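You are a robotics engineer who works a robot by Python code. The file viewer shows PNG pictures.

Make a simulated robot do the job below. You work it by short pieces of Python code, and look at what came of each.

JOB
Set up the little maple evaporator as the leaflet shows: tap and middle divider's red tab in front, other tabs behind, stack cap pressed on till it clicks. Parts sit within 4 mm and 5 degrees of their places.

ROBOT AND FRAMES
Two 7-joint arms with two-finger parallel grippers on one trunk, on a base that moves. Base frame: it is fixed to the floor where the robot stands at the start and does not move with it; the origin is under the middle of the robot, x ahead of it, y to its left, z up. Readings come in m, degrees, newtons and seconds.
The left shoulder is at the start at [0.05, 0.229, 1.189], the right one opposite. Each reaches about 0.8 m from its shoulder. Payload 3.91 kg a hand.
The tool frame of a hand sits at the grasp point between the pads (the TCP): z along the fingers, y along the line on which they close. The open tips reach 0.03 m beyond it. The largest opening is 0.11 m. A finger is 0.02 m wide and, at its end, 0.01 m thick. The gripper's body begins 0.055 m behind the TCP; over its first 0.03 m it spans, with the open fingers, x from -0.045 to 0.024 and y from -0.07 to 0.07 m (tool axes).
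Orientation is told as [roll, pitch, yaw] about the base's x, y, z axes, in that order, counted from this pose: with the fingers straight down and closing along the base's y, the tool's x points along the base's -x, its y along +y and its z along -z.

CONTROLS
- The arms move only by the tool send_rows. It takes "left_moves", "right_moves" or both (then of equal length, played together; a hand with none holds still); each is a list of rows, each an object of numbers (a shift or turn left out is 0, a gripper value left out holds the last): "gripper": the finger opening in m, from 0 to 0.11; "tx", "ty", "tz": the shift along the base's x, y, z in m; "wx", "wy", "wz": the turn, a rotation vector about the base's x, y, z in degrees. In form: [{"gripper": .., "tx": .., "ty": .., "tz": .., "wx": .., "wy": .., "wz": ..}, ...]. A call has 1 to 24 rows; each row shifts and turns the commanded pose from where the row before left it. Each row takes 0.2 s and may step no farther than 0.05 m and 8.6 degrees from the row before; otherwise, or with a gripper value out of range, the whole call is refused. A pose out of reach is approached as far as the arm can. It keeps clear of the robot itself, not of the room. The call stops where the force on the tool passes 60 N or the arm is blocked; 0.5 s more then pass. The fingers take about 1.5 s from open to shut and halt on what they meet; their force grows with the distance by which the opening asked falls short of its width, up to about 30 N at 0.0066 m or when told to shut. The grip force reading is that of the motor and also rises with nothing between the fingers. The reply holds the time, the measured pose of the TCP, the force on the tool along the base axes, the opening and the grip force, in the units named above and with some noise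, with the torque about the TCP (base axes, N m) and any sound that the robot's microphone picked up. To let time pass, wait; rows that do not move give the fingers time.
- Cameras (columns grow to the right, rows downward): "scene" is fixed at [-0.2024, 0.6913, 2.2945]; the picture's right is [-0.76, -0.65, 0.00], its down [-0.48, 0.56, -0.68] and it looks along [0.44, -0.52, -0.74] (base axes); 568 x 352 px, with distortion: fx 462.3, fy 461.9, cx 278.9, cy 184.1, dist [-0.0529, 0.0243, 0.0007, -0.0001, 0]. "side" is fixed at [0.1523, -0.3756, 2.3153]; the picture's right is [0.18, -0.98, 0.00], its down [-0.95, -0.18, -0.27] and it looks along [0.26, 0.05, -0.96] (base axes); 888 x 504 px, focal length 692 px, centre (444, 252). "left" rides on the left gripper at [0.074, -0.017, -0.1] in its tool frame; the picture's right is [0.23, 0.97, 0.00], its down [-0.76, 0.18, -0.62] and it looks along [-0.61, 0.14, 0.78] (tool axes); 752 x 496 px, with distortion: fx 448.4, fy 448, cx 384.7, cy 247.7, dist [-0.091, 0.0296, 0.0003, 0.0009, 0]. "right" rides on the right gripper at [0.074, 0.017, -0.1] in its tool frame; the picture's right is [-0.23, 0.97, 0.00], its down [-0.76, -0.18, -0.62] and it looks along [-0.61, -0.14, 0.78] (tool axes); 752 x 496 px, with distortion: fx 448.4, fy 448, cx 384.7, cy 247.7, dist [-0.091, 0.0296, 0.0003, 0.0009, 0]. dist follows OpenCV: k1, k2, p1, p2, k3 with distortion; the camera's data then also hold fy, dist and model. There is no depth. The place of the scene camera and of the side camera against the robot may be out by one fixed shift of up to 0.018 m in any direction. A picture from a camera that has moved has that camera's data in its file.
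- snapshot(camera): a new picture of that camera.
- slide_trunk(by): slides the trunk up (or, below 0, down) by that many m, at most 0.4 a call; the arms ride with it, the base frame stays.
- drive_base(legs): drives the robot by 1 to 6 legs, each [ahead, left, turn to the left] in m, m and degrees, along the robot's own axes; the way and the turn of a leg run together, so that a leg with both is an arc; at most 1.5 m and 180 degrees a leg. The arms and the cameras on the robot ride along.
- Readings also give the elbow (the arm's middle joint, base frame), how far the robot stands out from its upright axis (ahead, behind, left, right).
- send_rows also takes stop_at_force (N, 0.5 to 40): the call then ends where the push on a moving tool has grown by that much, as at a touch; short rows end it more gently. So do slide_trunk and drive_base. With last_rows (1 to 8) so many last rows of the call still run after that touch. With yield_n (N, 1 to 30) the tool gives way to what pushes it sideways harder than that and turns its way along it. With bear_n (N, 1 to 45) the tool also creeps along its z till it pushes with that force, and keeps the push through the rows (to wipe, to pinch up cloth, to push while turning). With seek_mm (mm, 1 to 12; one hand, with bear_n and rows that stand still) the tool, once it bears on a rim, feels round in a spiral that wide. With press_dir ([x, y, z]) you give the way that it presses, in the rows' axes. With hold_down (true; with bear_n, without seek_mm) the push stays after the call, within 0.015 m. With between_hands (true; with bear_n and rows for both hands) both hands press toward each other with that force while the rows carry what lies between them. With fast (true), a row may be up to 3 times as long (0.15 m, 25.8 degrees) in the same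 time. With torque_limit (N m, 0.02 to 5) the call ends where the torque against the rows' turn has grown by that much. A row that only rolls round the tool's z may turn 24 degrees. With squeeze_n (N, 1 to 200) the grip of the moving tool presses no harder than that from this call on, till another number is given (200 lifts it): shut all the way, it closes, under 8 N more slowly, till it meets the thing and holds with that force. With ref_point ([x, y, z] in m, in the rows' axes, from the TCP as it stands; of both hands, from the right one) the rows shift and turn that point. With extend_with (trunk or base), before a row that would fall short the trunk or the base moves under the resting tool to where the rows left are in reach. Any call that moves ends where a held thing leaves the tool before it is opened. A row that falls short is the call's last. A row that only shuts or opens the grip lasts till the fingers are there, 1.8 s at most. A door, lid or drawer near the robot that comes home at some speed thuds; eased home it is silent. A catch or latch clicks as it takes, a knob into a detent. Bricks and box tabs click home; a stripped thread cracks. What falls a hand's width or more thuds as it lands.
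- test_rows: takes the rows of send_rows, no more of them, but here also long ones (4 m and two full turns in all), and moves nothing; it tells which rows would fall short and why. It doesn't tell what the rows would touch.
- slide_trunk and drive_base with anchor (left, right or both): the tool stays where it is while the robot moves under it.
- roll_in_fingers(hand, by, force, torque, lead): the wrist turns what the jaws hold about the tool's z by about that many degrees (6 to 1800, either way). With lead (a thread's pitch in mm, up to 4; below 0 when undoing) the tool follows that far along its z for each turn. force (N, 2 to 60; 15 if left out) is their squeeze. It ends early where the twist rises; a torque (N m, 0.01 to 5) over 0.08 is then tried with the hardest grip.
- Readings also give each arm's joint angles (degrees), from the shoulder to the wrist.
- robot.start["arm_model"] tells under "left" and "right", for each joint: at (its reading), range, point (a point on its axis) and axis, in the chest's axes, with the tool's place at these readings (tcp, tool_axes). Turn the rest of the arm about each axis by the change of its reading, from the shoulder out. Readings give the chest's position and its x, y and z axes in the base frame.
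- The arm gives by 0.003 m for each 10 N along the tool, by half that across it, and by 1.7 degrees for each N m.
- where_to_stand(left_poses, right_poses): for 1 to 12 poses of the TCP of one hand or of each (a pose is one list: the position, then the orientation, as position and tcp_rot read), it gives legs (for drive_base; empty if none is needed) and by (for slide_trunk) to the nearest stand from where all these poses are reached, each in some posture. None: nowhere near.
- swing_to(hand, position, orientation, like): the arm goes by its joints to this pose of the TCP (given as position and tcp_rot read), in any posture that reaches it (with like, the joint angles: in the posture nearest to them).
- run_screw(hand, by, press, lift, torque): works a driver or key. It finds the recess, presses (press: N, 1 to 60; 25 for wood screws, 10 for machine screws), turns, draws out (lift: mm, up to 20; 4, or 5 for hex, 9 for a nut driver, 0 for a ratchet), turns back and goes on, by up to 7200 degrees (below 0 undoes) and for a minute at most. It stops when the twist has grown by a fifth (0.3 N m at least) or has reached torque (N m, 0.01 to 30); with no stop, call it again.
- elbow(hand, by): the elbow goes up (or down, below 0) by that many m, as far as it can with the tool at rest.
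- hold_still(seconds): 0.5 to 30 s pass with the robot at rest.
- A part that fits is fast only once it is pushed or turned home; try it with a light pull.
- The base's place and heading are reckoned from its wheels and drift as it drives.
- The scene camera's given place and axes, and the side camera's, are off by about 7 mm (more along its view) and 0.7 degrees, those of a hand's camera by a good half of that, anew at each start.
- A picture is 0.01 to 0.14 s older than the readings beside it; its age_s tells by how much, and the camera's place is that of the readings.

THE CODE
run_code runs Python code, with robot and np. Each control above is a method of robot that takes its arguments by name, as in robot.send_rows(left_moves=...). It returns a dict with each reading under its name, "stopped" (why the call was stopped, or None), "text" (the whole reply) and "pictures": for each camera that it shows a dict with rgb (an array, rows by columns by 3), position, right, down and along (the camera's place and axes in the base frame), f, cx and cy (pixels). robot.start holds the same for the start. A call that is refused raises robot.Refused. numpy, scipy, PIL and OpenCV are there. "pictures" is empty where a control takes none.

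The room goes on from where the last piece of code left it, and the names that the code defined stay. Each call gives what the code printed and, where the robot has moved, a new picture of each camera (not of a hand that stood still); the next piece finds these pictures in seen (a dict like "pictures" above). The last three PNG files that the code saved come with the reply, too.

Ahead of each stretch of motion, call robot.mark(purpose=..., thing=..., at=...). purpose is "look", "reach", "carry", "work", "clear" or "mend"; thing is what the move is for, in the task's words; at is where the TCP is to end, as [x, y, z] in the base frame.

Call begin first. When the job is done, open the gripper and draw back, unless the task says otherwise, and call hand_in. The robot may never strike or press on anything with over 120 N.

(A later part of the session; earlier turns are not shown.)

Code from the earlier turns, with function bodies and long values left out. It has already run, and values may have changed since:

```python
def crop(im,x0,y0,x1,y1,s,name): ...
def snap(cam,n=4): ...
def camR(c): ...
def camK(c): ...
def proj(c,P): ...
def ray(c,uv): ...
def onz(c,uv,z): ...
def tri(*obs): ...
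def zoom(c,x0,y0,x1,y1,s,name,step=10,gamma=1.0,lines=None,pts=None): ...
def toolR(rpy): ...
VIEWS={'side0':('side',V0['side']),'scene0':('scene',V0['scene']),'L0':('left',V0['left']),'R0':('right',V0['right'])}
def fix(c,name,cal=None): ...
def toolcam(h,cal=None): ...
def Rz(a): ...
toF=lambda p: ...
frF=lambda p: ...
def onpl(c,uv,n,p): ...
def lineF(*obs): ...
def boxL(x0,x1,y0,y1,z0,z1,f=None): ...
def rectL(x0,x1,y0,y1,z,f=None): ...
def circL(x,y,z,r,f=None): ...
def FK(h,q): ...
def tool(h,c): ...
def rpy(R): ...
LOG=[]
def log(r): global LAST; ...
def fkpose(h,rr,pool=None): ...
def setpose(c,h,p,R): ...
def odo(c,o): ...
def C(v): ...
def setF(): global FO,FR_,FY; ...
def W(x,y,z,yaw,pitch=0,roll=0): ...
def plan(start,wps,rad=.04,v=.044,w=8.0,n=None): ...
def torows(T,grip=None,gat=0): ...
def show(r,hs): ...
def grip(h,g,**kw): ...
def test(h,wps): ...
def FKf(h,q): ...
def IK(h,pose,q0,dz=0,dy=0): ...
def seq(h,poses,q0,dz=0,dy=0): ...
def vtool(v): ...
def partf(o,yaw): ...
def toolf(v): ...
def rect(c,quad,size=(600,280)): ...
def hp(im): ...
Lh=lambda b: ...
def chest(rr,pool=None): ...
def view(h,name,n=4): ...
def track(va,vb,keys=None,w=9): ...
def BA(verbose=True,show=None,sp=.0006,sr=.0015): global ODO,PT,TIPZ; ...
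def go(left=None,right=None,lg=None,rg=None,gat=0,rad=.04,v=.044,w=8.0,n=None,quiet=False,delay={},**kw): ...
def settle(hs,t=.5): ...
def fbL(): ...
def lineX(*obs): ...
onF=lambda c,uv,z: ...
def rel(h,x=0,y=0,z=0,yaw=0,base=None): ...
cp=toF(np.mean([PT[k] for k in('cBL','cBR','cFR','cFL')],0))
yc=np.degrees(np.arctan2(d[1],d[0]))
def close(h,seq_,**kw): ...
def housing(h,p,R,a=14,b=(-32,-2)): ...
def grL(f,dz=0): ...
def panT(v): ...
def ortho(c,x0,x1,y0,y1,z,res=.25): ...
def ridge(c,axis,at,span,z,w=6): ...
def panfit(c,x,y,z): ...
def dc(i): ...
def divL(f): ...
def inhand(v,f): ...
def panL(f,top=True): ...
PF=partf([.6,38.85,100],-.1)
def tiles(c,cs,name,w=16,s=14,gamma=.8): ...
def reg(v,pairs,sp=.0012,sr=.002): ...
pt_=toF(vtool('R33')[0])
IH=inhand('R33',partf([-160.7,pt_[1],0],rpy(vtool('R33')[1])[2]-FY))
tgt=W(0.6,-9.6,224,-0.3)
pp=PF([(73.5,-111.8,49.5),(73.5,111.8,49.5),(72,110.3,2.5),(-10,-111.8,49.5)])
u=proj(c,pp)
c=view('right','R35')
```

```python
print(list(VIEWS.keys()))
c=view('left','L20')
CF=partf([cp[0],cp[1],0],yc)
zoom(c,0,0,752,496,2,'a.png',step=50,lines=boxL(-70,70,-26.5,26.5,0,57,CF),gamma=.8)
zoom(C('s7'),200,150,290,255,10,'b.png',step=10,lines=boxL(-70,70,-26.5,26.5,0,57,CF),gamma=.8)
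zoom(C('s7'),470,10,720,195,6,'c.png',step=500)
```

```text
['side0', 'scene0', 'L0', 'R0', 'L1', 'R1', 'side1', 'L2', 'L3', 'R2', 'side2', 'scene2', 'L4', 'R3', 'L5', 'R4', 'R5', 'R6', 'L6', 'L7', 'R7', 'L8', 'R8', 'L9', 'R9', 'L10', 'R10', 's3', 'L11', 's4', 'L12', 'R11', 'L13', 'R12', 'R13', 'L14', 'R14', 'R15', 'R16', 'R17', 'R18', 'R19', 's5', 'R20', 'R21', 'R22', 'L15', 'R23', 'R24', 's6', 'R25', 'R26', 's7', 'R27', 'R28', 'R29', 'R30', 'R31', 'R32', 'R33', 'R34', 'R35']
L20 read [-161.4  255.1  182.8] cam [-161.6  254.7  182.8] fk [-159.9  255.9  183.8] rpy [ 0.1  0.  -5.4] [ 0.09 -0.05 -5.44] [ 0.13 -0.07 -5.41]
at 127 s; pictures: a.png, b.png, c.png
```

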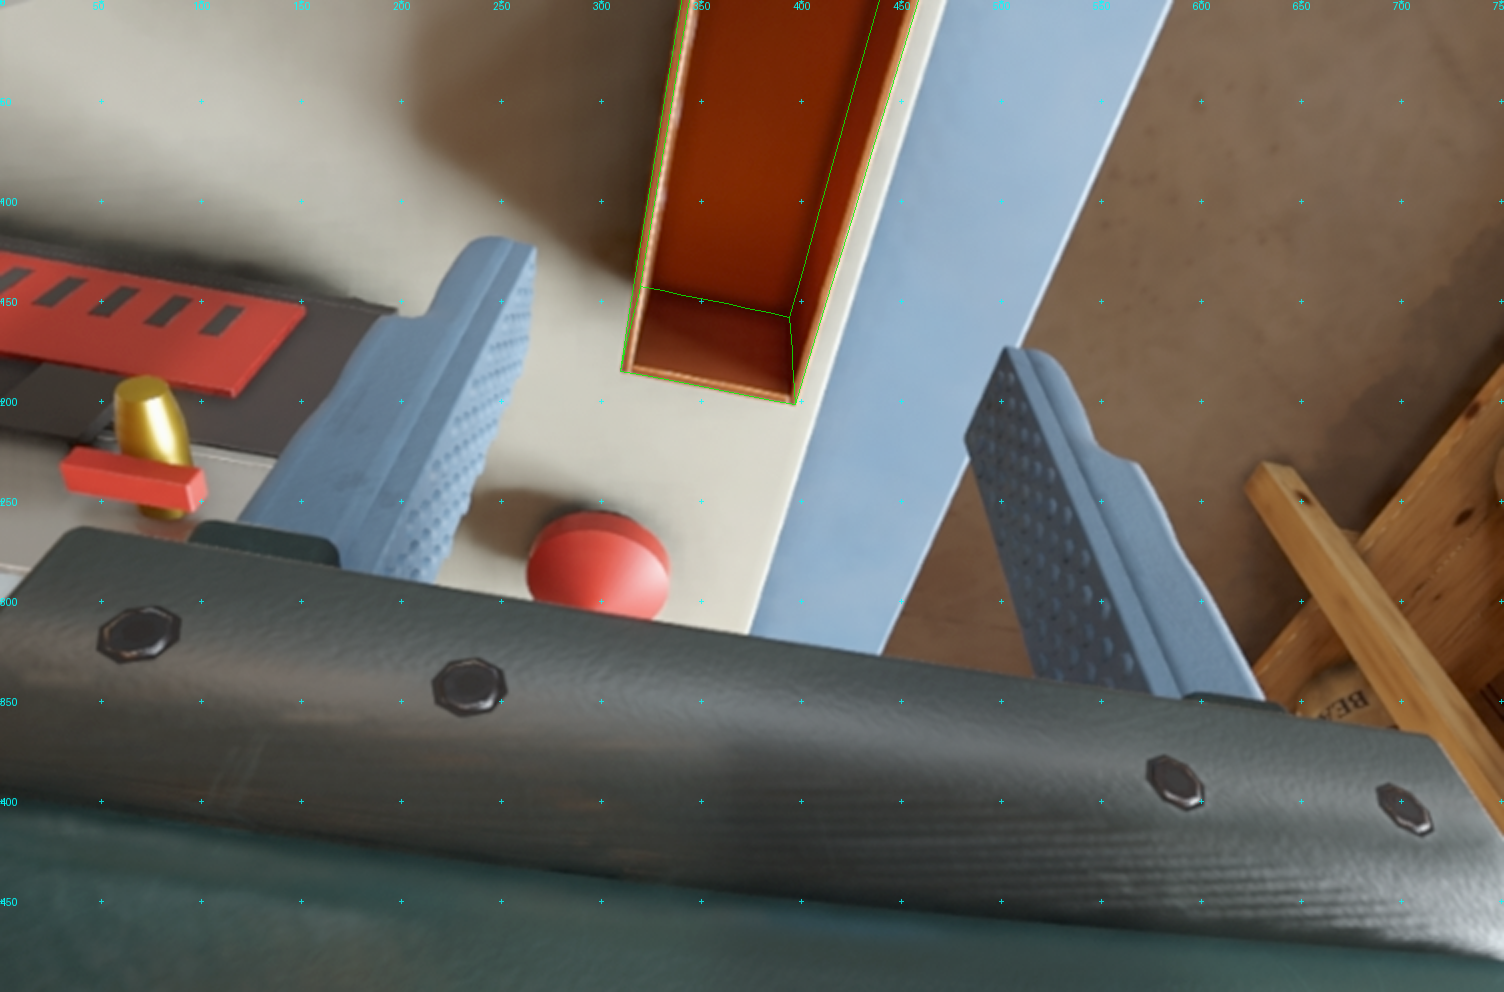

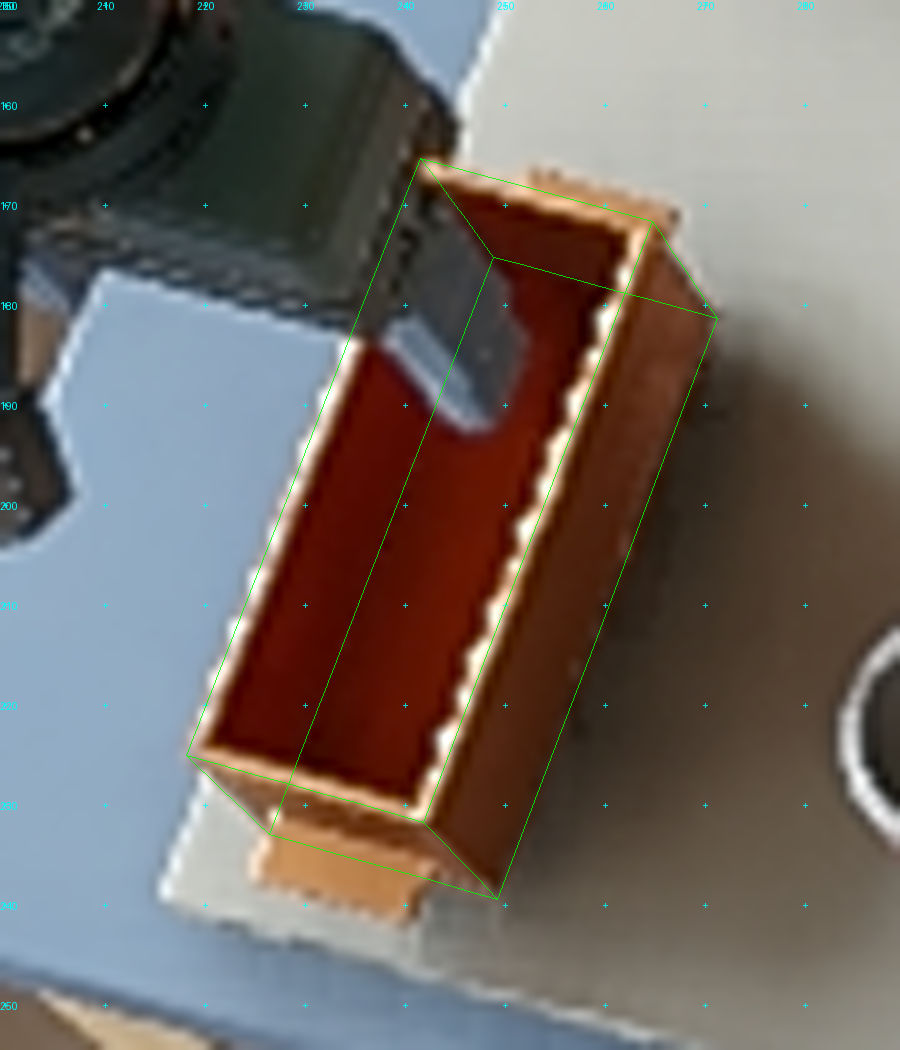

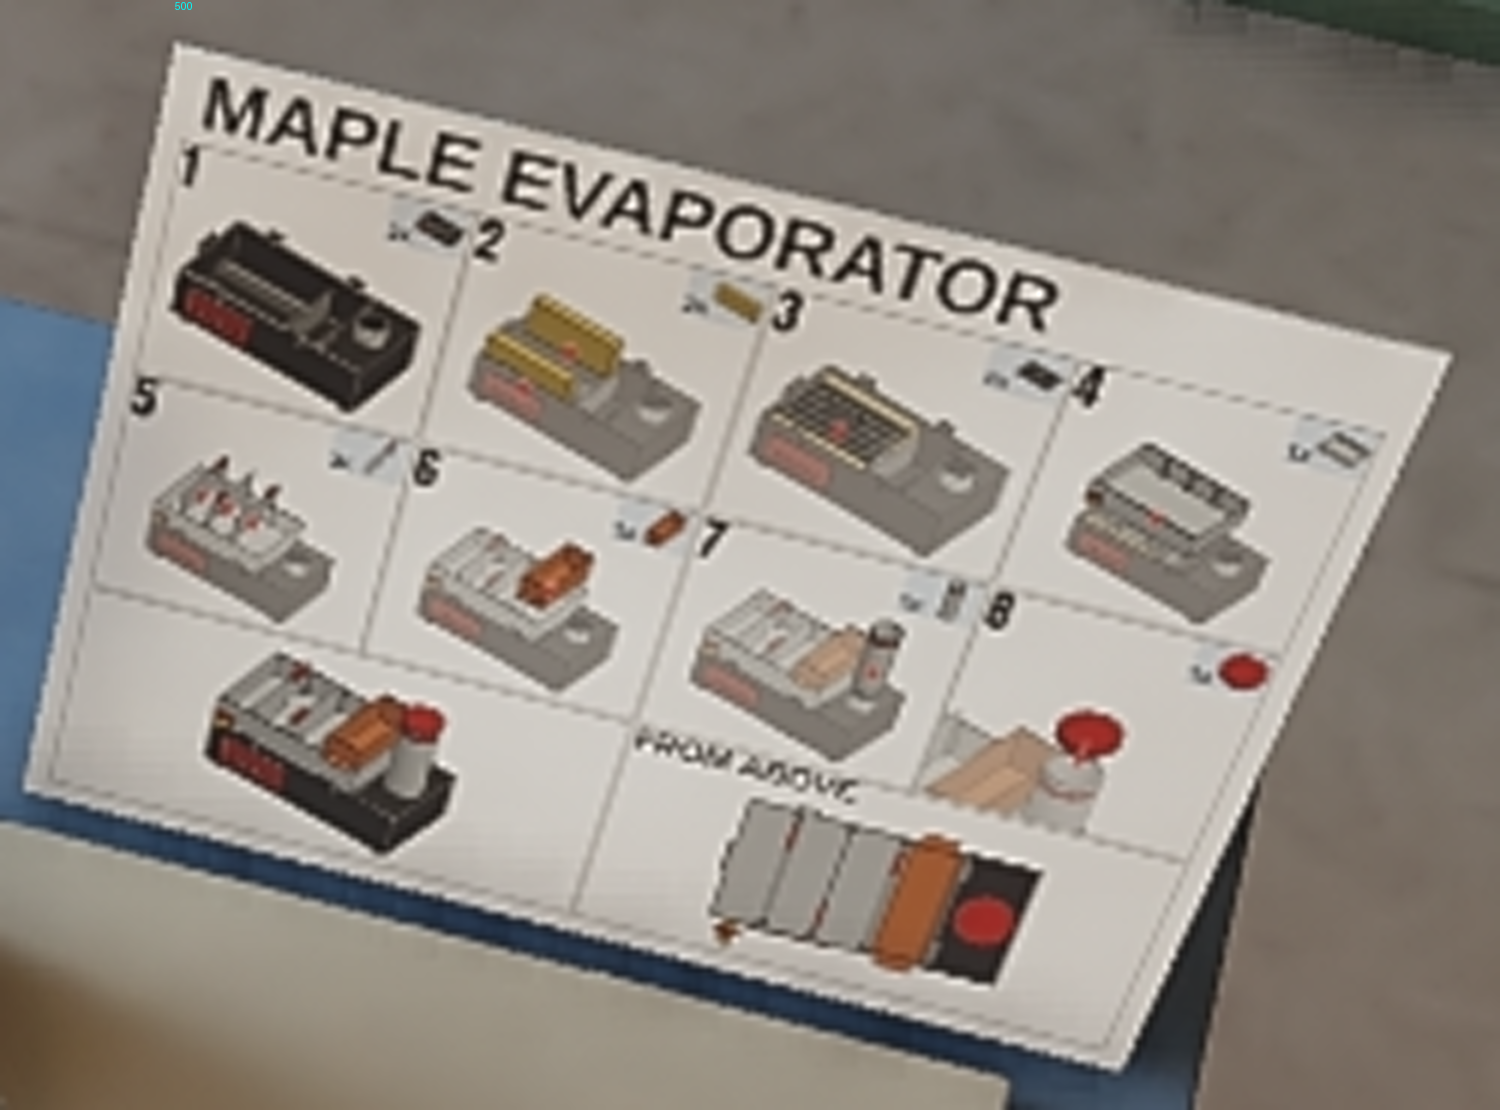

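```python
print([ (j['range']) for j in robot.start['arm_model']['left']['joints']] if 'joints' in robot.start['arm_model']['left'] else robot.start['arm_model']['left'])
for l in LOG:
    if l.get('stopped') and 'scan' in str(l['stopped']): print(l['text'])
ql=LAST['left_joint angles']; qr=LAST['right_joint angles']
for dz,dy in((0,0),(.06,0),(0,-.13),(.06,-.13)):
    print('dz,dy',dz,dy)
    seq('left',[('grip',W(-160,230,68,0)),('up',W(-160,200,240,0)),('mid',W(-130,-30,240,0)),('over',W(0.6,-68,228,0)),('down',W(0.6,-68,188,0)),('overA',W(0.6,-43,236,0)),('tilt',W(0.6,-68,228,0,-15)),('cap',W(29,228,32,0)),('capup',W(0,-114,290,-30)),('capdn',W(0,-114,250,-30))],ql,dz,dy)
    seq('right',[('wait',W(-170,-230,270,0)),('st up',W(-200,100,200,20)),('st',W(-200,100,140,20)),('col up',W(0,-114,280,0)),('col',W(0,-114,240,0))],qr,dz,dy)
```

```text
{'at': [114.61, 9.62, -80.39, 80.18, 112.53, -106.68, 76.02], 'range': [[-66.0, 170.0], [-23.0, 147.0], [-147.0, 147.0], [2.0, 144.0], [-164.0, 164.0], [-115.0, 115.0], [-172.0, 172.0]], 'point': [[0.05, 0.1646, 0.0], [0.05, 0.229, 0.0], [0.1334, 0.2445, 0.0382], [0.3295, 0.2613, 0.1317], [0.3691, 0.1787, 0.1666], [0.4165, -0.0109, 0.2252], [0.4164, -0.0109, 0.1702]], 'axis': [[0.0, -1.0, 0.0], [-0.4165, 0.0, 0.9092], [-0.8964, -0.167, -0.4106], [0.436, -0.1646, -0.8848], [-0.2319, 0.9294, -0.2872], [-0.9703, -0.2421, 0.0001], [0.0001, 0.0001, 1.0]], 'slides': [False, False, False, False, False, False, False], 'tcp': [0.4164, -0.0109, 0.0352], 'tool_axes': [[-1.0, -0.0005, 0.0001], [-0.0005, 1.0, -0.0001], [-0.0001, -0.0001, -1.0]]}
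clock: 6.0
left_position: [0.5461, -0.1284, 1.2252]
left_tcp_rot: [0.0, 0.0, -3.6]
left_wrist_force: [-0.1, 1.1, -0.9]
left_moment: [-0.05, 0.0, 0.0]
left_finger_gap: 0.1101
left_finger_force: 0.1
left_joint angles: [114.6, 9.6, -80.4, 80.2, 112.5, -106.7, 76.0]
left_elbow: [0.4782, 0.1525, 1.3207]
right_position: [0.3557, -0.4421, 1.2604]
right_tcp_rot: [0.0, 0.0, -3.6]
right_wrist_force: [0.5, -1.1, 1.0]
right_moment: [0.02, 0.02, 0.01]
right_finger_gap: 0.1098
right_finger_force: 0.1
right_joint angles: [20.3, 119.7, 20.3, 119.1, -42.5, 107.9, -143.0]
right_elbow: [0.1126, -0.5861, 1.3455]
trunk travel left (down, up): [-0.409, 0.094]
robot x, y, heading: [0.1338, -0.0897, -3.6]
stands out: [0.461, 0.295, 0.324, 0.569]
chest position: [0.1323, -0.0907, 1.1876]
chest axes: [[0.998, -0.0629, 0.0], [0.0629, 0.998, 0.0], [0.0, 0.0, 1.0]]
stops so far: 1
stopped in leg 1: the robot was blocked (the scanner: something stands in the base's way); the commanded pose is now the measured one
dz,dy 0 0
  grip       [ 84.  56. -94. 116.  83. -84.  59.] err 0.0 elbow [-332.  474.  294.]
  up         [ 117.   50. -101.  112.  110.  -93.   60.] err 0.0 elbow [-325.  451.  408.]
  mid        [112.   8. -96.  86. 112. -89.  75.] err 0.0 elbow [-227.  255.  428.]
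  over       [ 105.  -16. -102.   29.  111.  -95.   44.] err 0.0 elbow [-228.  124.  386.]
  down       [ 100.  -14. -100.   34.  106.  -92.   46.] err 0.0 elbow [-220.  136.  364.]
  overA      [ 107.  -10. -102.   38.  112.  -94.   45.] err 0.0 elbow [-222.  157.  398.]
  tilt       [107.  -6. -99.  56.  97. -83.  60.] err 0.0 elbow [-218.  180.  399.]
  cap        [  88.   27. -105.   59.   97.  -75.   30.] err 0.0 elbow [-233.  354.  298.]
  capup      [ 108.  -23.  -90.   20.  103. -101.   13.] err 20.4 elbow [-247.   90.  402.]
  capdn      [104. -23. -90.  21. 100. -98.  14.] err 14.4 elbow [-242.   90.  382.]
  wait       [ 128.   55. -107.  115.  -65.   95. -121.] err 0.0 elbow [-341. -475.  427.]
  st up      [ 111.   -2.  -98.   90.  -68.   82. -109.] err 0.0 elbow [-215. -198.  425.]
  st         [ 102.   -2.  -99.   92.  -78.   80. -106.] err 0.0 elbow [-201. -197.  377.]
  col up     [ 117.   18. -109.   63.  -62.   93. -137.] err 0.0 elbow [-230. -305.  446.]
  col        [ 114.   19. -111.   67.  -64.   88. -135.] err 0.0 elbow [-226. -313.  431.]
dz,dy 0.06 0
  grip       [ 78.  54. -97. 112.  77. -77.  59.] err 0.0 elbow [-329.  468.  331.]
  up         [103.  51. -95. 116. 100. -91.  63.] err 0.0 elbow [-315.  457.  420.]
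  mid        [101.   9. -93.  89. 101. -89.  78.] err 0.0 elbow [-211.  259.  433.]
  over       [ 97. -13. -95.  36.  99. -91.  47.] err 0.0 elbow [-217.  140.  407.]
  down       [ 92. -13. -94.  37.  94. -89.  48.] err 0.0 elbow [-214.  143.  382.]
  overA      [ 98.  -7. -95.  43. 100. -92.  49.] err 0.0 elbow [-210.  171.  414.]
  tilt       [ 98.  -4. -95.  59.  86. -82.  63.] err 0.0 elbow [-208.  187.  413.]
  cap        [ 78.  25. -99.  53.  90. -73.  27.] err 0.0 elbow [-234.  342.  312.]
  capup      [102. -23. -90.  22.  98. -97.  14.] err 12.0 elbow [-239.   90.  431.]
  capdn      [ 97. -23. -90.  23.  95. -94.  15.] err 8.5 elbow [-235.   90.  410.]
  wait       [ 113.   58. -100.  119.  -75.   93. -118.] err 0.0 elbow [-330. -484.  441.]
  st up      [  99.   -2.  -96.   92.  -81.   83. -106.] err 0.0 elbow [-198. -199.  422.]
  st         [  90.   -2.  -98.   92.  -90.   82. -105.] err 0.0 elbow [-195. -197.  373.]
  col up     [ 107.   21. -101.   69.  -74.   92. -132.] err 0.0 elbow [-216. -322.  456.]
  col        [ 103.   22. -102.   71.  -76.   87. -131.] err 0.0 elbow [-213. -326.  438.]
dz,dy 0 -0.13
  grip       [ 85.  73. -95. 110.  86. -82.  36.] err 0.0 elbow [-413.  386.  304.]
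  up         [ 110.   68.  -93.  109.  103. -103.   41.] err 0.0 elbow [-394.  376.  360.]
  mid        [113.  31. -97. 101. 110. -91.  68.] err 0.0 elbow [-261.  240.  418.]
  over       [ 108.   10. -103.   60.  110.  -91.   46.] err 0.0 elbow [-220.  135.  407.]
  down       [ 105.   11. -105.   62.  109.  -87.   47.] err 0.0 elbow [-216.  140.  389.]
  overA      [ 110.   13. -106.   62.  112.  -90.   44.] err 0.0 elbow [-227.  153.  416.]
  tilt       [ 113.   16. -107.   77.  101.  -77.   57.] err 0.0 elbow [-234.  168.  426.]
  cap        [  88.   37. -108.   51.  101.  -74.   12.] err 0.0 elbow [-258.  269.  300.]
  capup      [ 113.   -1. -103.   45.  115.  -98.   14.] err 0.0 elbow [-227.   77.  432.]
  capdn      [ 112.    1. -108.   51.  118.  -91.   15.] err 0.0 elbow [-224.   86.  424.]
  wait       [ 118.   34.  -96.  109.  -64.   92. -104.] err 0.0 elbow [-262. -515.  440.]
  st up      [ 104.  -23.  -90.   63.  -77.   89. -113.] err 14.3 elbow [-237. -219.  379.]
  st         [  93.  -23.  -90.   64.  -87.   88. -111.] err 13.5 elbow [-229. -219.  328.]
  col up     [ 111.   -4. -101.   42.  -66.   98. -133.] err 0.0 elbow [-216. -318.  423.]
  col        [ 110.   -2. -105.   48.  -65.   92. -131.] err 0.0 elbow [-210. -328.  412.]
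dz,dy 0.06 -0.13
  grip       [ 79.  71. -99. 107.  81. -73.  36.] err 0.0 elbow [-403.  382.  349.]
  up         [ 107.   70. -100.  112.   98.  -94.   41.] err 0.0 elbow [-400.  380.  408.]
  mid        [104.  32. -97. 104. 102. -88.  70.] err 0.0 elbow [-251.  245.  438.]
  over       [ 99.  12. -98.  63. 100. -89.  49.] err 0.0 elbow [-211.  145.  420.]
  down       [ 96.  12. -99.  64.  98. -85.  49.] err 0.0 elbow [-209.  146.  400.]
  overA      [100.  16. -98.  65. 101. -90.  48.] err 0.0 elbow [-216.  165.  424.]
  tilt       [101.  18. -99.  80.  88. -79.  61.] err 0.0 elbow [-220.  178.  428.]
  cap        [ 78.  34. -99.  44.  94. -72.   9.] err 0.0 elbow [-256.  255.  314.]
  capup      [106.   3. -99.  53. 107. -93.  18.] err 0.0 elbow [-214.   95.  456.]
  capdn      [ 103.    4. -100.   56.  106.  -89.   19.] err 0.0 elbow [-210.  101.  438.]
  wait       [ 107.   35.  -93.  113.  -75.   91. -101.] err 0.0 elbow [-245. -521.  449.]
  st up      [  93.  -23.  -90.   64.  -87.   88. -111.] err 13.5 elbow [-229. -219.  388.]
  st         [  82.  -23.  -90.   64.  -98.   88. -112.] err 13.8 elbow [-231. -219.  335.]
  col up     [ 104.   -0.  -97.   50.  -75.   94. -129.] err 0.0 elbow [-202. -335.  445.]
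  col        [ 100.    1.  -98.   52.  -77.   90. -127.] err 0.0 elbow [-197. -341.  425.]
at 127 s; pictures: none, as the robot has not moved
```

```python
wait=W(-170,-270,250,0)
robot.mark(purpose='clear',thing='last divider',at=list(wait[:3]))
close('right',[.020])
go(right=[rel('right',0,0,40)],v=.02,quiet=True)
gw=toF(CF([(0,-25,0)]))[0]; g=W(gw[0],gw[1],70,yc)
robot.mark(purpose='reach',thing='copper pan',at=list(g[:3]))
go(right=[rel('right',0,0,30),wait],left=[W(gw[0],gw[1],135,yc),W(gw[0],gw[1],103,yc)],lg=.022,rad=.025,quiet=True)
go(left=[g],v=.017)
settle(['left','right'])
c=view('left','L21')
def copL(f): return boxL(-70,70,-26.5,26.5,0,57,f)+rectL(-67,67,-23.5,23.5,57,f)+rectL(-84,-70,-17.5,17.5,32,f)+rectL(70,84,-17.5,17.5,32,f)
zoom(c,0,0,752,400,2,'a.png',step=50,lines=copL(CF),gamma=.8)
VIEWS['s8']=('side',snap('side',8))
D3=partf([.6,-9.45,103],-.1)
zoom(C('s8'),280,70,470,230,7,'b.png',step=20,lines=panL(PF)[:2]+divL(D3)[2:])
```

```text
right F [ -1.4  -7.8 171.5] cmd [ -0.6  -8.1 171.8] fk [  0.2  -8.3 172. ] rot [-0.2, -0.1, -5.2] [-0.2 -0.1 -5.2] 
  force [0.6, -0.1, -1.2] M [0.05, 0.02, 0.0] gap 0.0202 0.2 
  q [93.7, 5.4, -86.7, 57.6, -89.0, 95.1, -126.1] elbow [0.4784, -0.3534, 1.2059]
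t 128.2 trunk [-0.405, 0.098] stopped None ['left_mean force: [-0.06, 0.02, -0.1]', 'right_mean force: [-0.01, -0.1, -0.02]', "right joints allow a turn about the tool's z of: [300.0, -40.0]", 'stops so far: 1']
left F [-161.7  229.5   67.9] cmd [-160.7  230.4   70. ] fk [-159.5  230.6   68.8] rot [0.1, 0.0, -5.4] [ 0.   0.  -5.5] 
  force [0.3, 0.3, 0.0] M [0.0, -0.01, 0.0] gap 0.0217 0.0 
  q [83.5, 56.3, -92.9, 115.7, 83.0, -84.1, 58.0] elbow [0.3984, 0.3713, 1.1637]
t 133.2 trunk [-0.405, 0.098] stopped None ["left joints allow a turn about the tool's z of: [230.0, -110.0]", 'stops so far: 1']
left F [-162.1  229.7   68.1] cmd [-160.7  230.4   70. ] fk [-159.8  230.4   68.8] rot [0.1, 0.0, -5.4] [ 0.   0.  -5.5] 
  force [0.4, 0.2, -0.3] M [0.01, -0.01, 0.0] gap 0.0217 0.1 
  q [83.5, 56.3, -92.9, 115.7, 83.1, -84.1, 58.0] elbow [0.3983, 0.3699, 1.1622]
right F [-170.4 -269.7  250.3] cmd [-170. -270.  250.] fk [-168.6 -269.6  250.7] rot [-0.2, -0.1, -5.2] [ 0.  0. -5.] 
  force [-0.2, 0.9, 0.3] M [-0.02, -0.01, 0.01] gap 0.0202 0.1 
  q [102.5, 62.9, -80.1, 115.7, -75.5, 106.3, -123.0] elbow [0.3024, -0.5988, 1.2214]
t 133.7 trunk [-0.405, 0.098] stopped None ['left_mean force: [-0.32, 0.23, -0.27]', 'right_mean force: [-0.12, 0.13, -0.09]', 'stops so far: 1']
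L21 read [-162.1  229.7   68.1] cam [-159.3  231.    69.2] fk [-159.8  230.4   68.8] rpy [ 0.1  0.  -5.4] [ 0.05 -0.04 -5.49] [ 0.01 -0.01 -5.46]
at 134 s; pictures: scene, right, left, side, a.png, b.png
```

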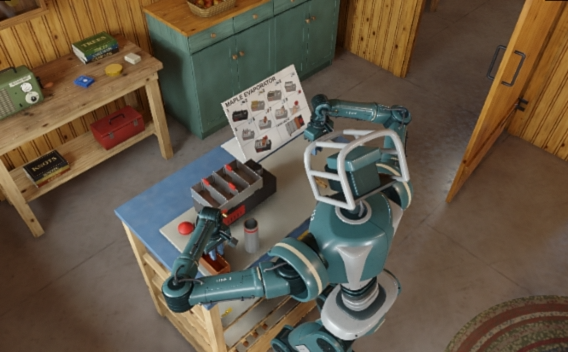

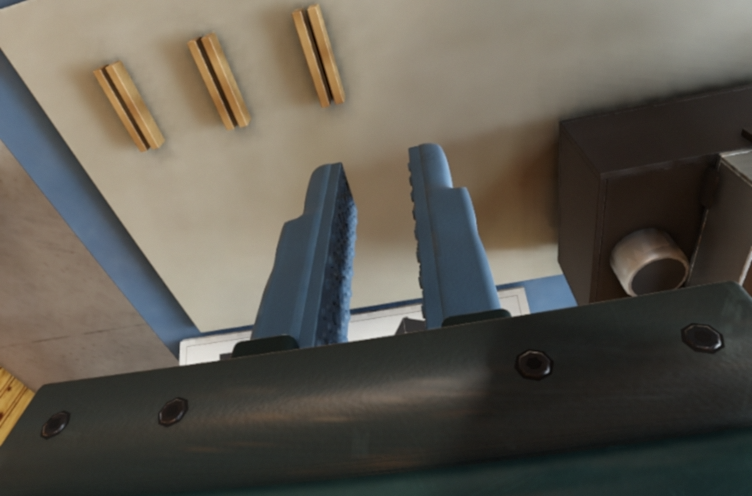

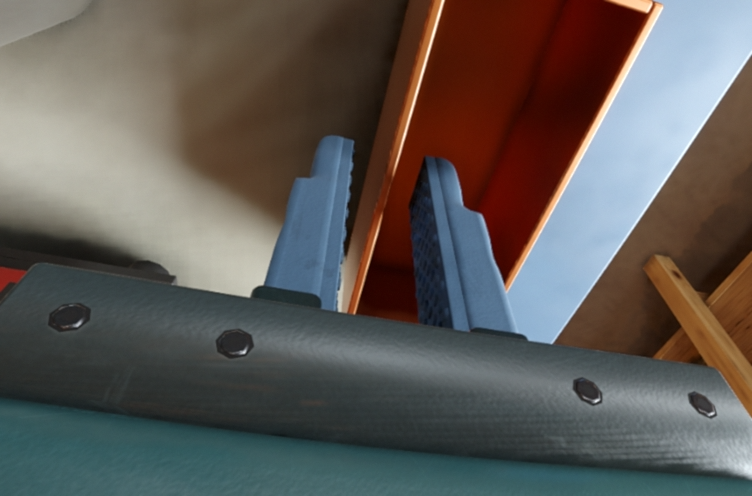

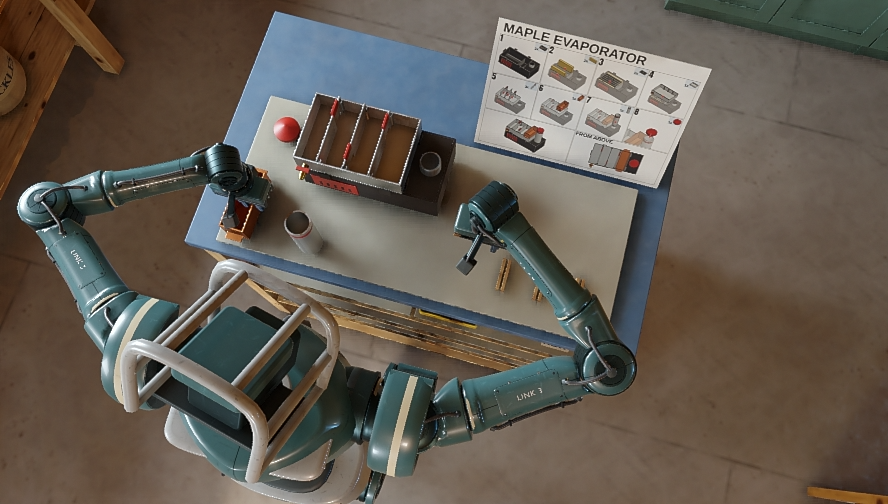

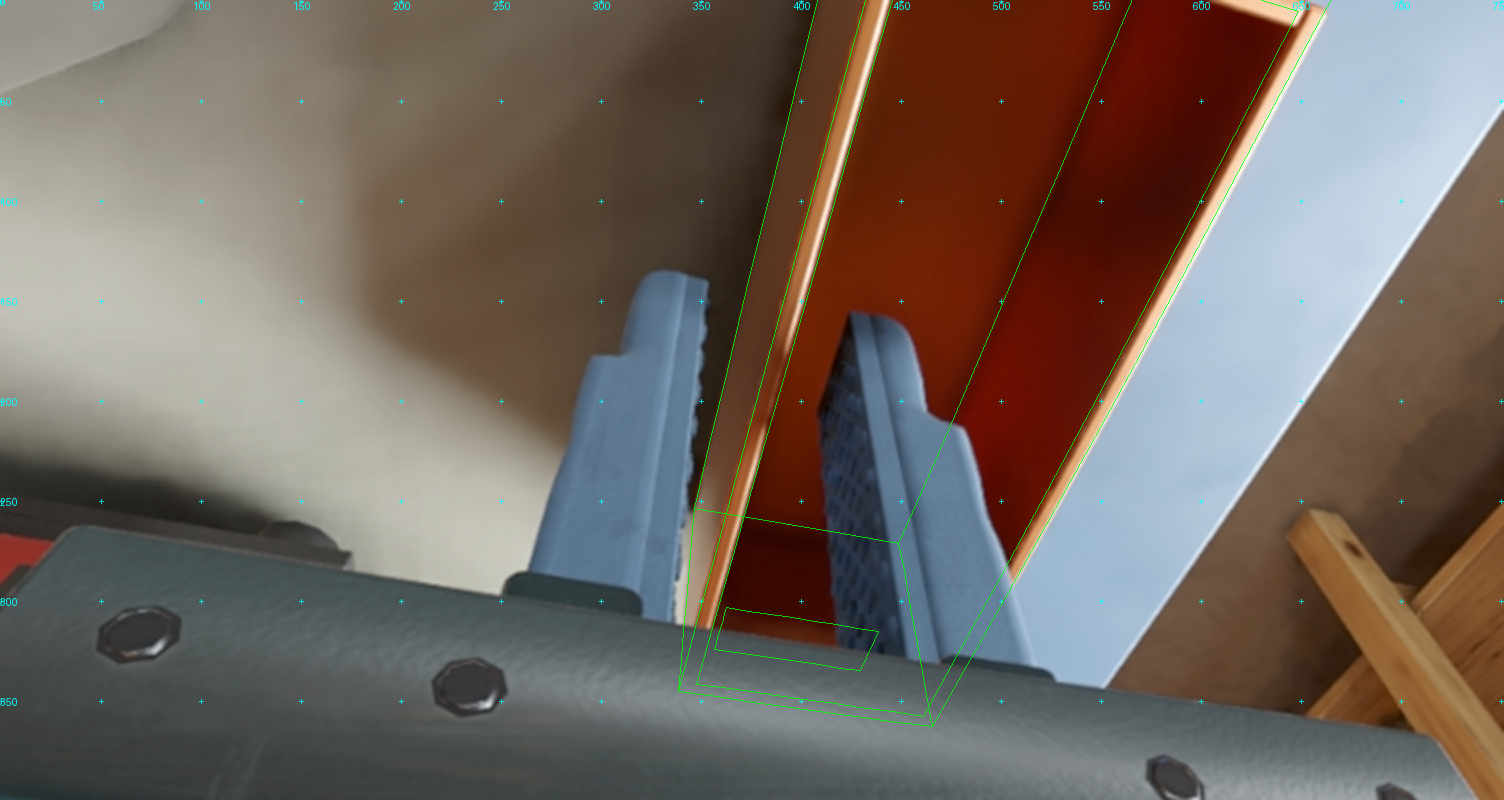

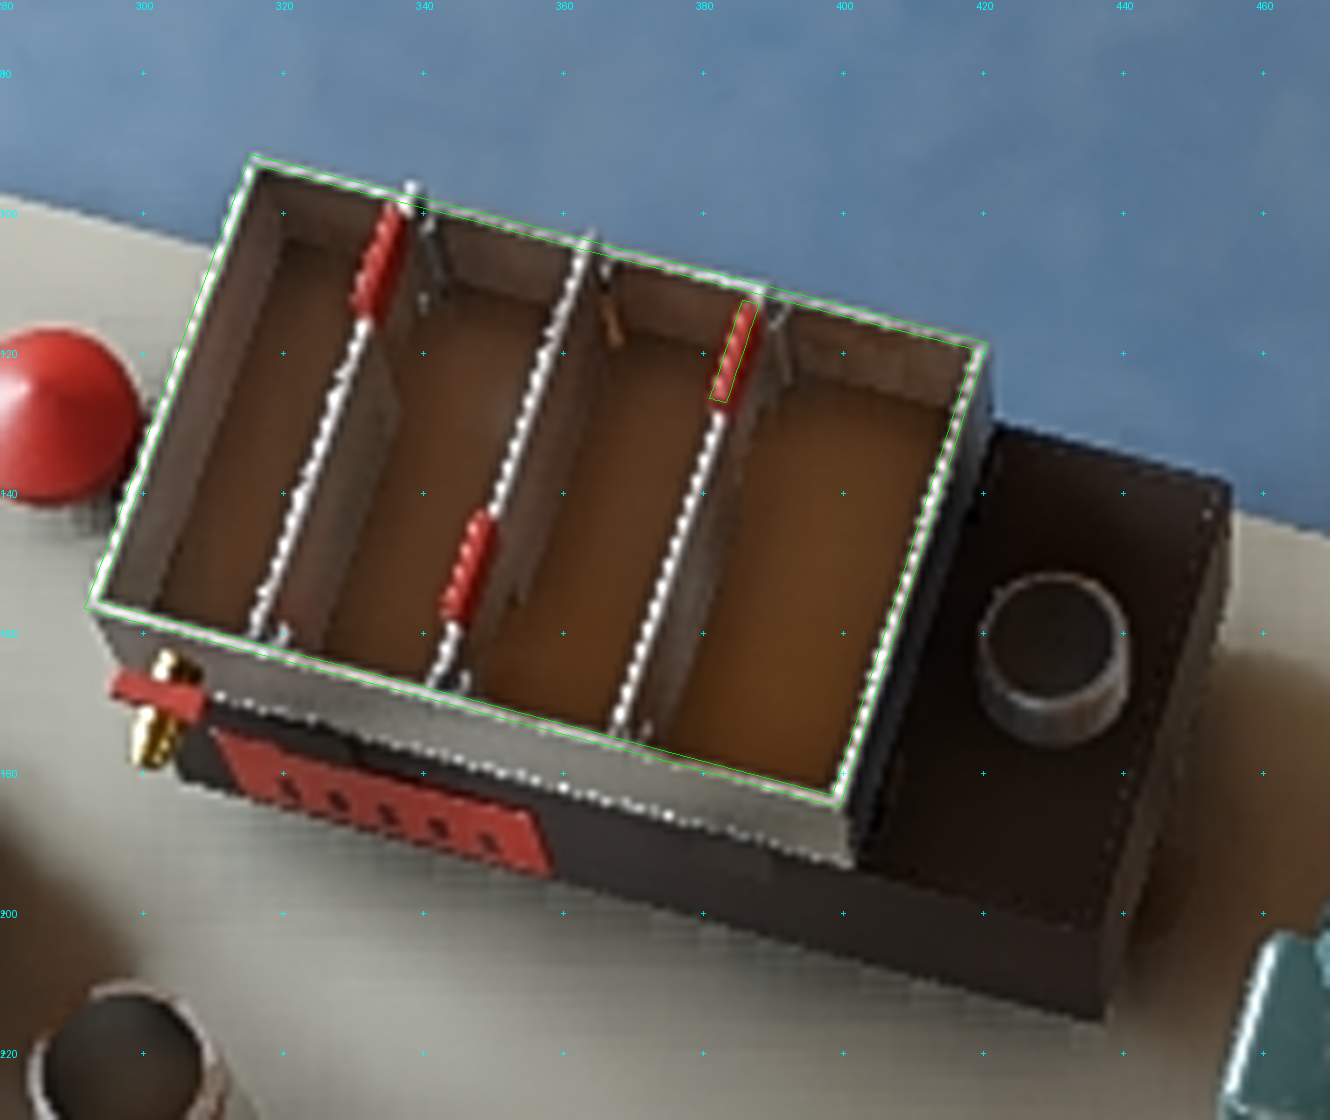

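```python
close('left',[.008,.0045,0.0])
c=view('left','L22')
zoom(c,0,0,752,400,2,'a.png',step=50,lines=copL(CF),gamma=.8)
tiles(c,[(655,16),(438,16),(505,285),(352,305),(380,270)],'b.png')
```

```text
left F [-162.   229.7   68.1] cmd [-160.7  230.4   70. ] fk [-159.8  231.1   68.8] rot [0.0, 0.0, -5.4] [ 0.   0.  -5.5] 
  force [0.2, -0.5, 0.1] M [0.0, 0.0, -0.03] gap 0.0023 30.0 
  q [83.5, 56.4, -92.9, 115.7, 83.1, -84.1, 58.0] elbow [0.3983, 0.3699, 1.1622]
t 135.3 trunk [-0.405, 0.098] stopped None ['left_mean force: [0.2, 0.14, -0.19]', 'right_mean force: [0.17, 0.25, 0.16]', "left joints allow a turn about the tool's z of: [230.0, -110.0]", 'stops so far: 1']
L22 read [-162.   229.7   68.1] cam [-159.2  230.9   69.2] fk [-159.8  231.1   68.8] rpy [ 0.   0.  -5.4] [ 0.04 -0.04 -5.51] [ 0.02 -0.01 -5.36]
at 135 s; pictures: scene, left, side, a.png, b.png
```

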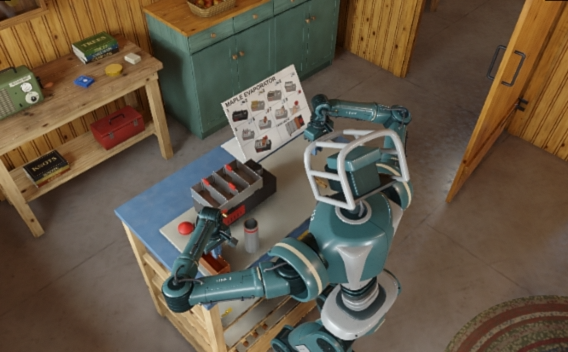

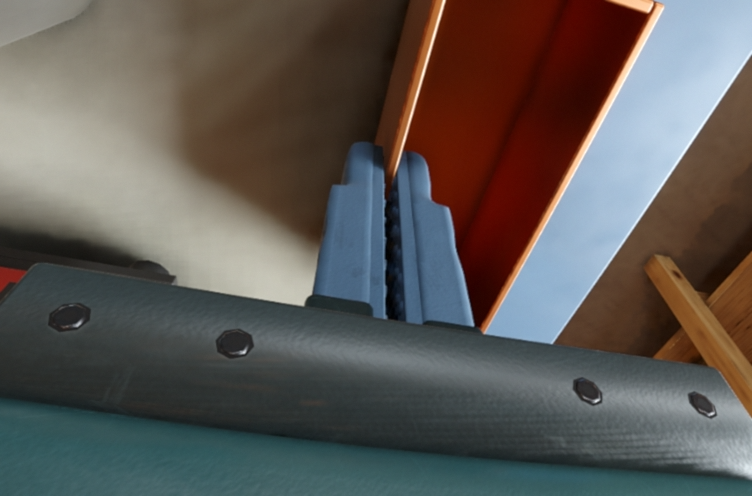

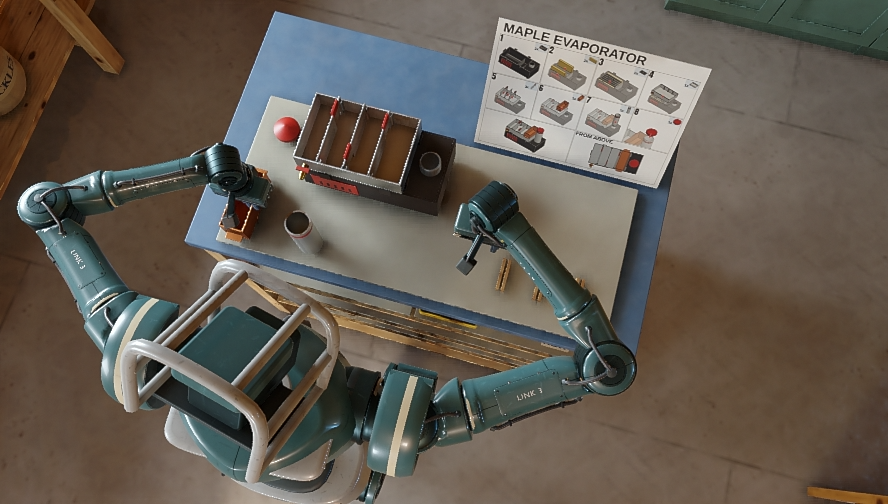

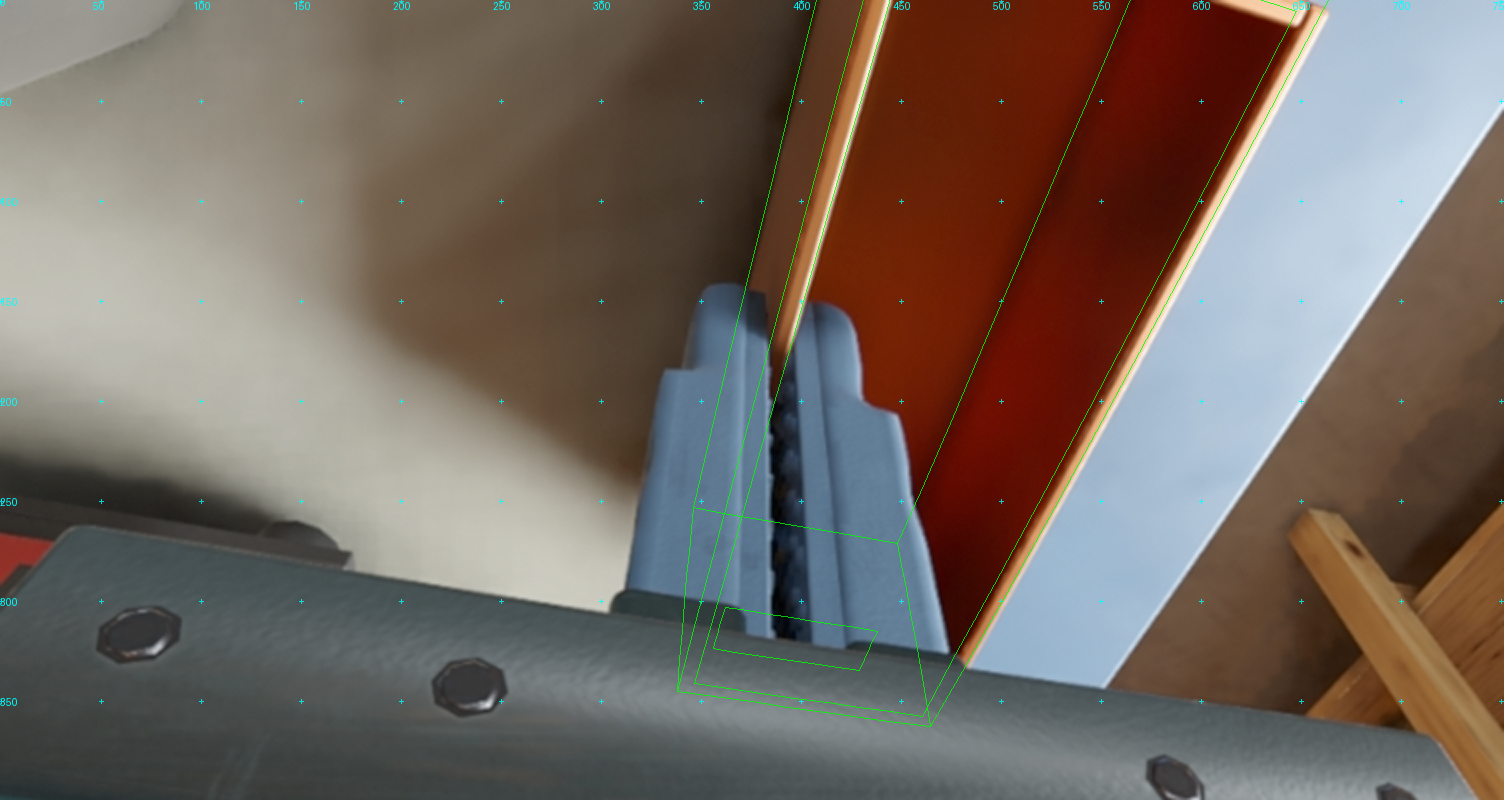

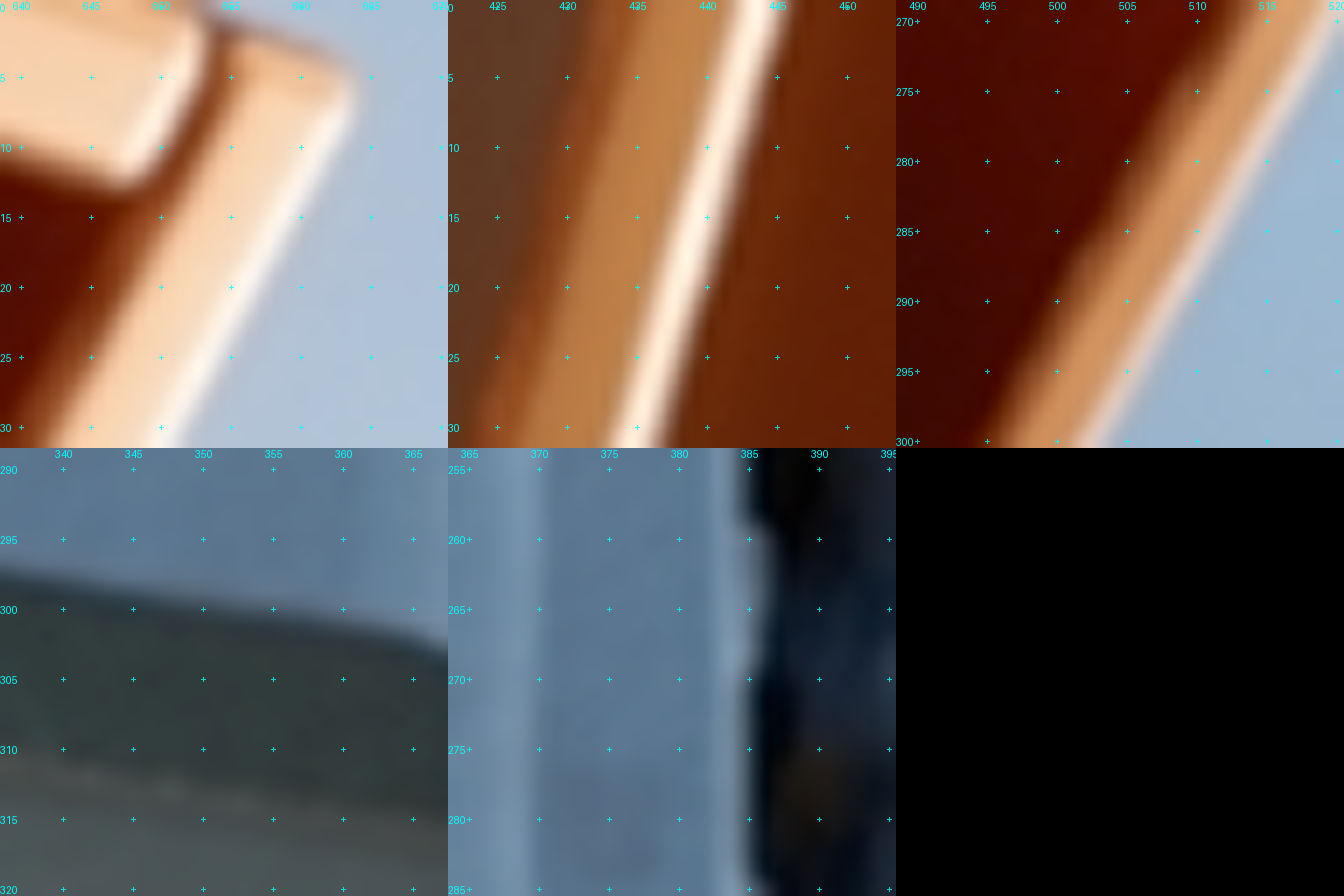

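```python
c=C('L22')
print(onF(c,(664.5,4.5),57), toF(CF([(-70,26.5,57)])), onF(c,(503.5,300),57), onF(c,(427.5,15),57), toF(vtool('L22')[0]))
CF2=partf([cp[0]+1.0,cp[1]+.2,0],yc)
IHC=inhand('L22',CF2)
wps=[rel('left',0,0,80),W(-160,205,241,-.4),W(-150,-74,246,-.1),W(-70,-73,243,-.1)]
fin=W(-.3,-68,228,-.1)
test('left',wps+[fin,W(-.3,-68,188,-.1)])
```

```text
[[-228.4572  283.315    57.    ]] [[-230.2961  282.5188   57.    ]] [[-128.229   282.6977   57.    ]] [[-212.5325  229.5057   57.    ]] [-160.2307  230.6842   68.6902]
left every row is in reach
at 135 s; pictures: scene, side
```

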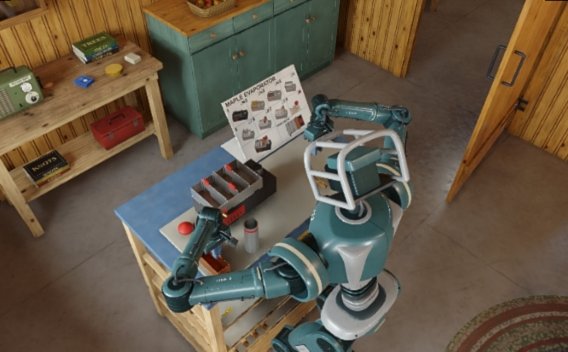

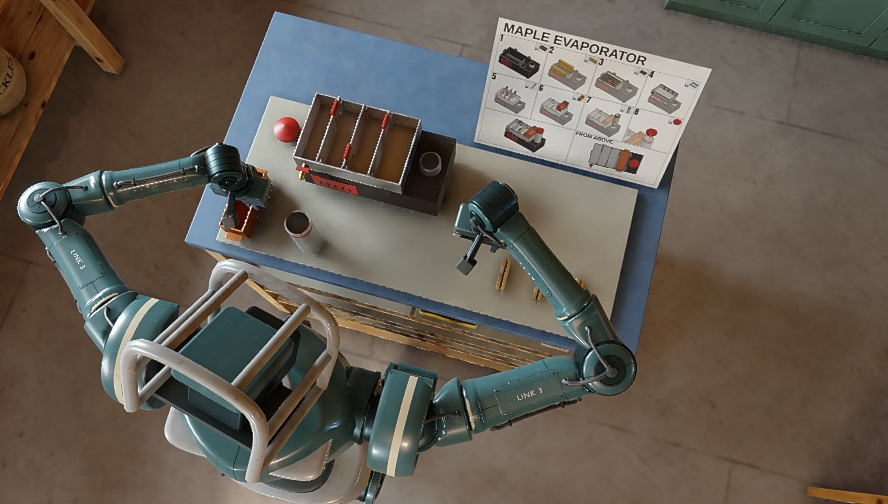

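```python
robot.mark(purpose='carry',thing='copper pan',at=list(W(0,-68,188,0)[:3]))
go(left=wps+[fin],rad=.05,v=.036,quiet=True)
settle(['left'])
c=view('left','L23')
zoom(c,0,0,752,400,2,'a.png',step=50,lines=copL(IHC('L23'))+panL(PF),gamma=.8)
VIEWS['s9']=('side',snap('side',8))
zoom(C('s9'),330,90,450,210,9,'b.png',step=20,lines=panL(PF)[:2]+copL(IHC('L23')),gamma=.8)
print(toF(IHC('L23')([(-70,-26.5,0),(-70,26.5,0),(70,-26.5,0),(70,26.5,0),(0,0,0)])).round(1))
```

```text
left F [ -0.3 -68.2 226.6] cmd [ -0.3 -68.  228. ] fk [  0.5 -67.2 226.4] rot [0.1, 0.0, -4.8] [ 0.   0.  -5.1] 
  force [-0.3, 0.1, -2.1] M [-0.03, -0.02, -0.01] gap 0.0023 30.3 
  q [100.6, -15.5, -87.2, 30.2, 95.1, -98.8, 45.1] elbow [0.4782, 0.0123, 1.238]
t 139.8 trunk [-0.405, 0.098] stopped None ['left_mean force: [-0.23, -0.06, -2.35]', 'right_mean force: [-0.06, -0.08, -0.02]', 'stops so far: 1']
L23 read [ -0.3 -68.2 226.6] cam [  0.2 -68.1 228.2] fk [  0.5 -67.2 226.4] rpy [ 0.1  0.  -4.8] [ 0.03  0.04 -4.87] [ 0.1  -0.07 -4.84]
[[-69.3 -69.3 158.4]
 [-69.4 -16.3 158.4]
 [ 70.7 -69.  158.4]
 [ 70.6 -16.  158.4]
 [  0.6 -42.7 158.4]]
at 140 s; pictures: scene, left, side, a.png, b.png
```

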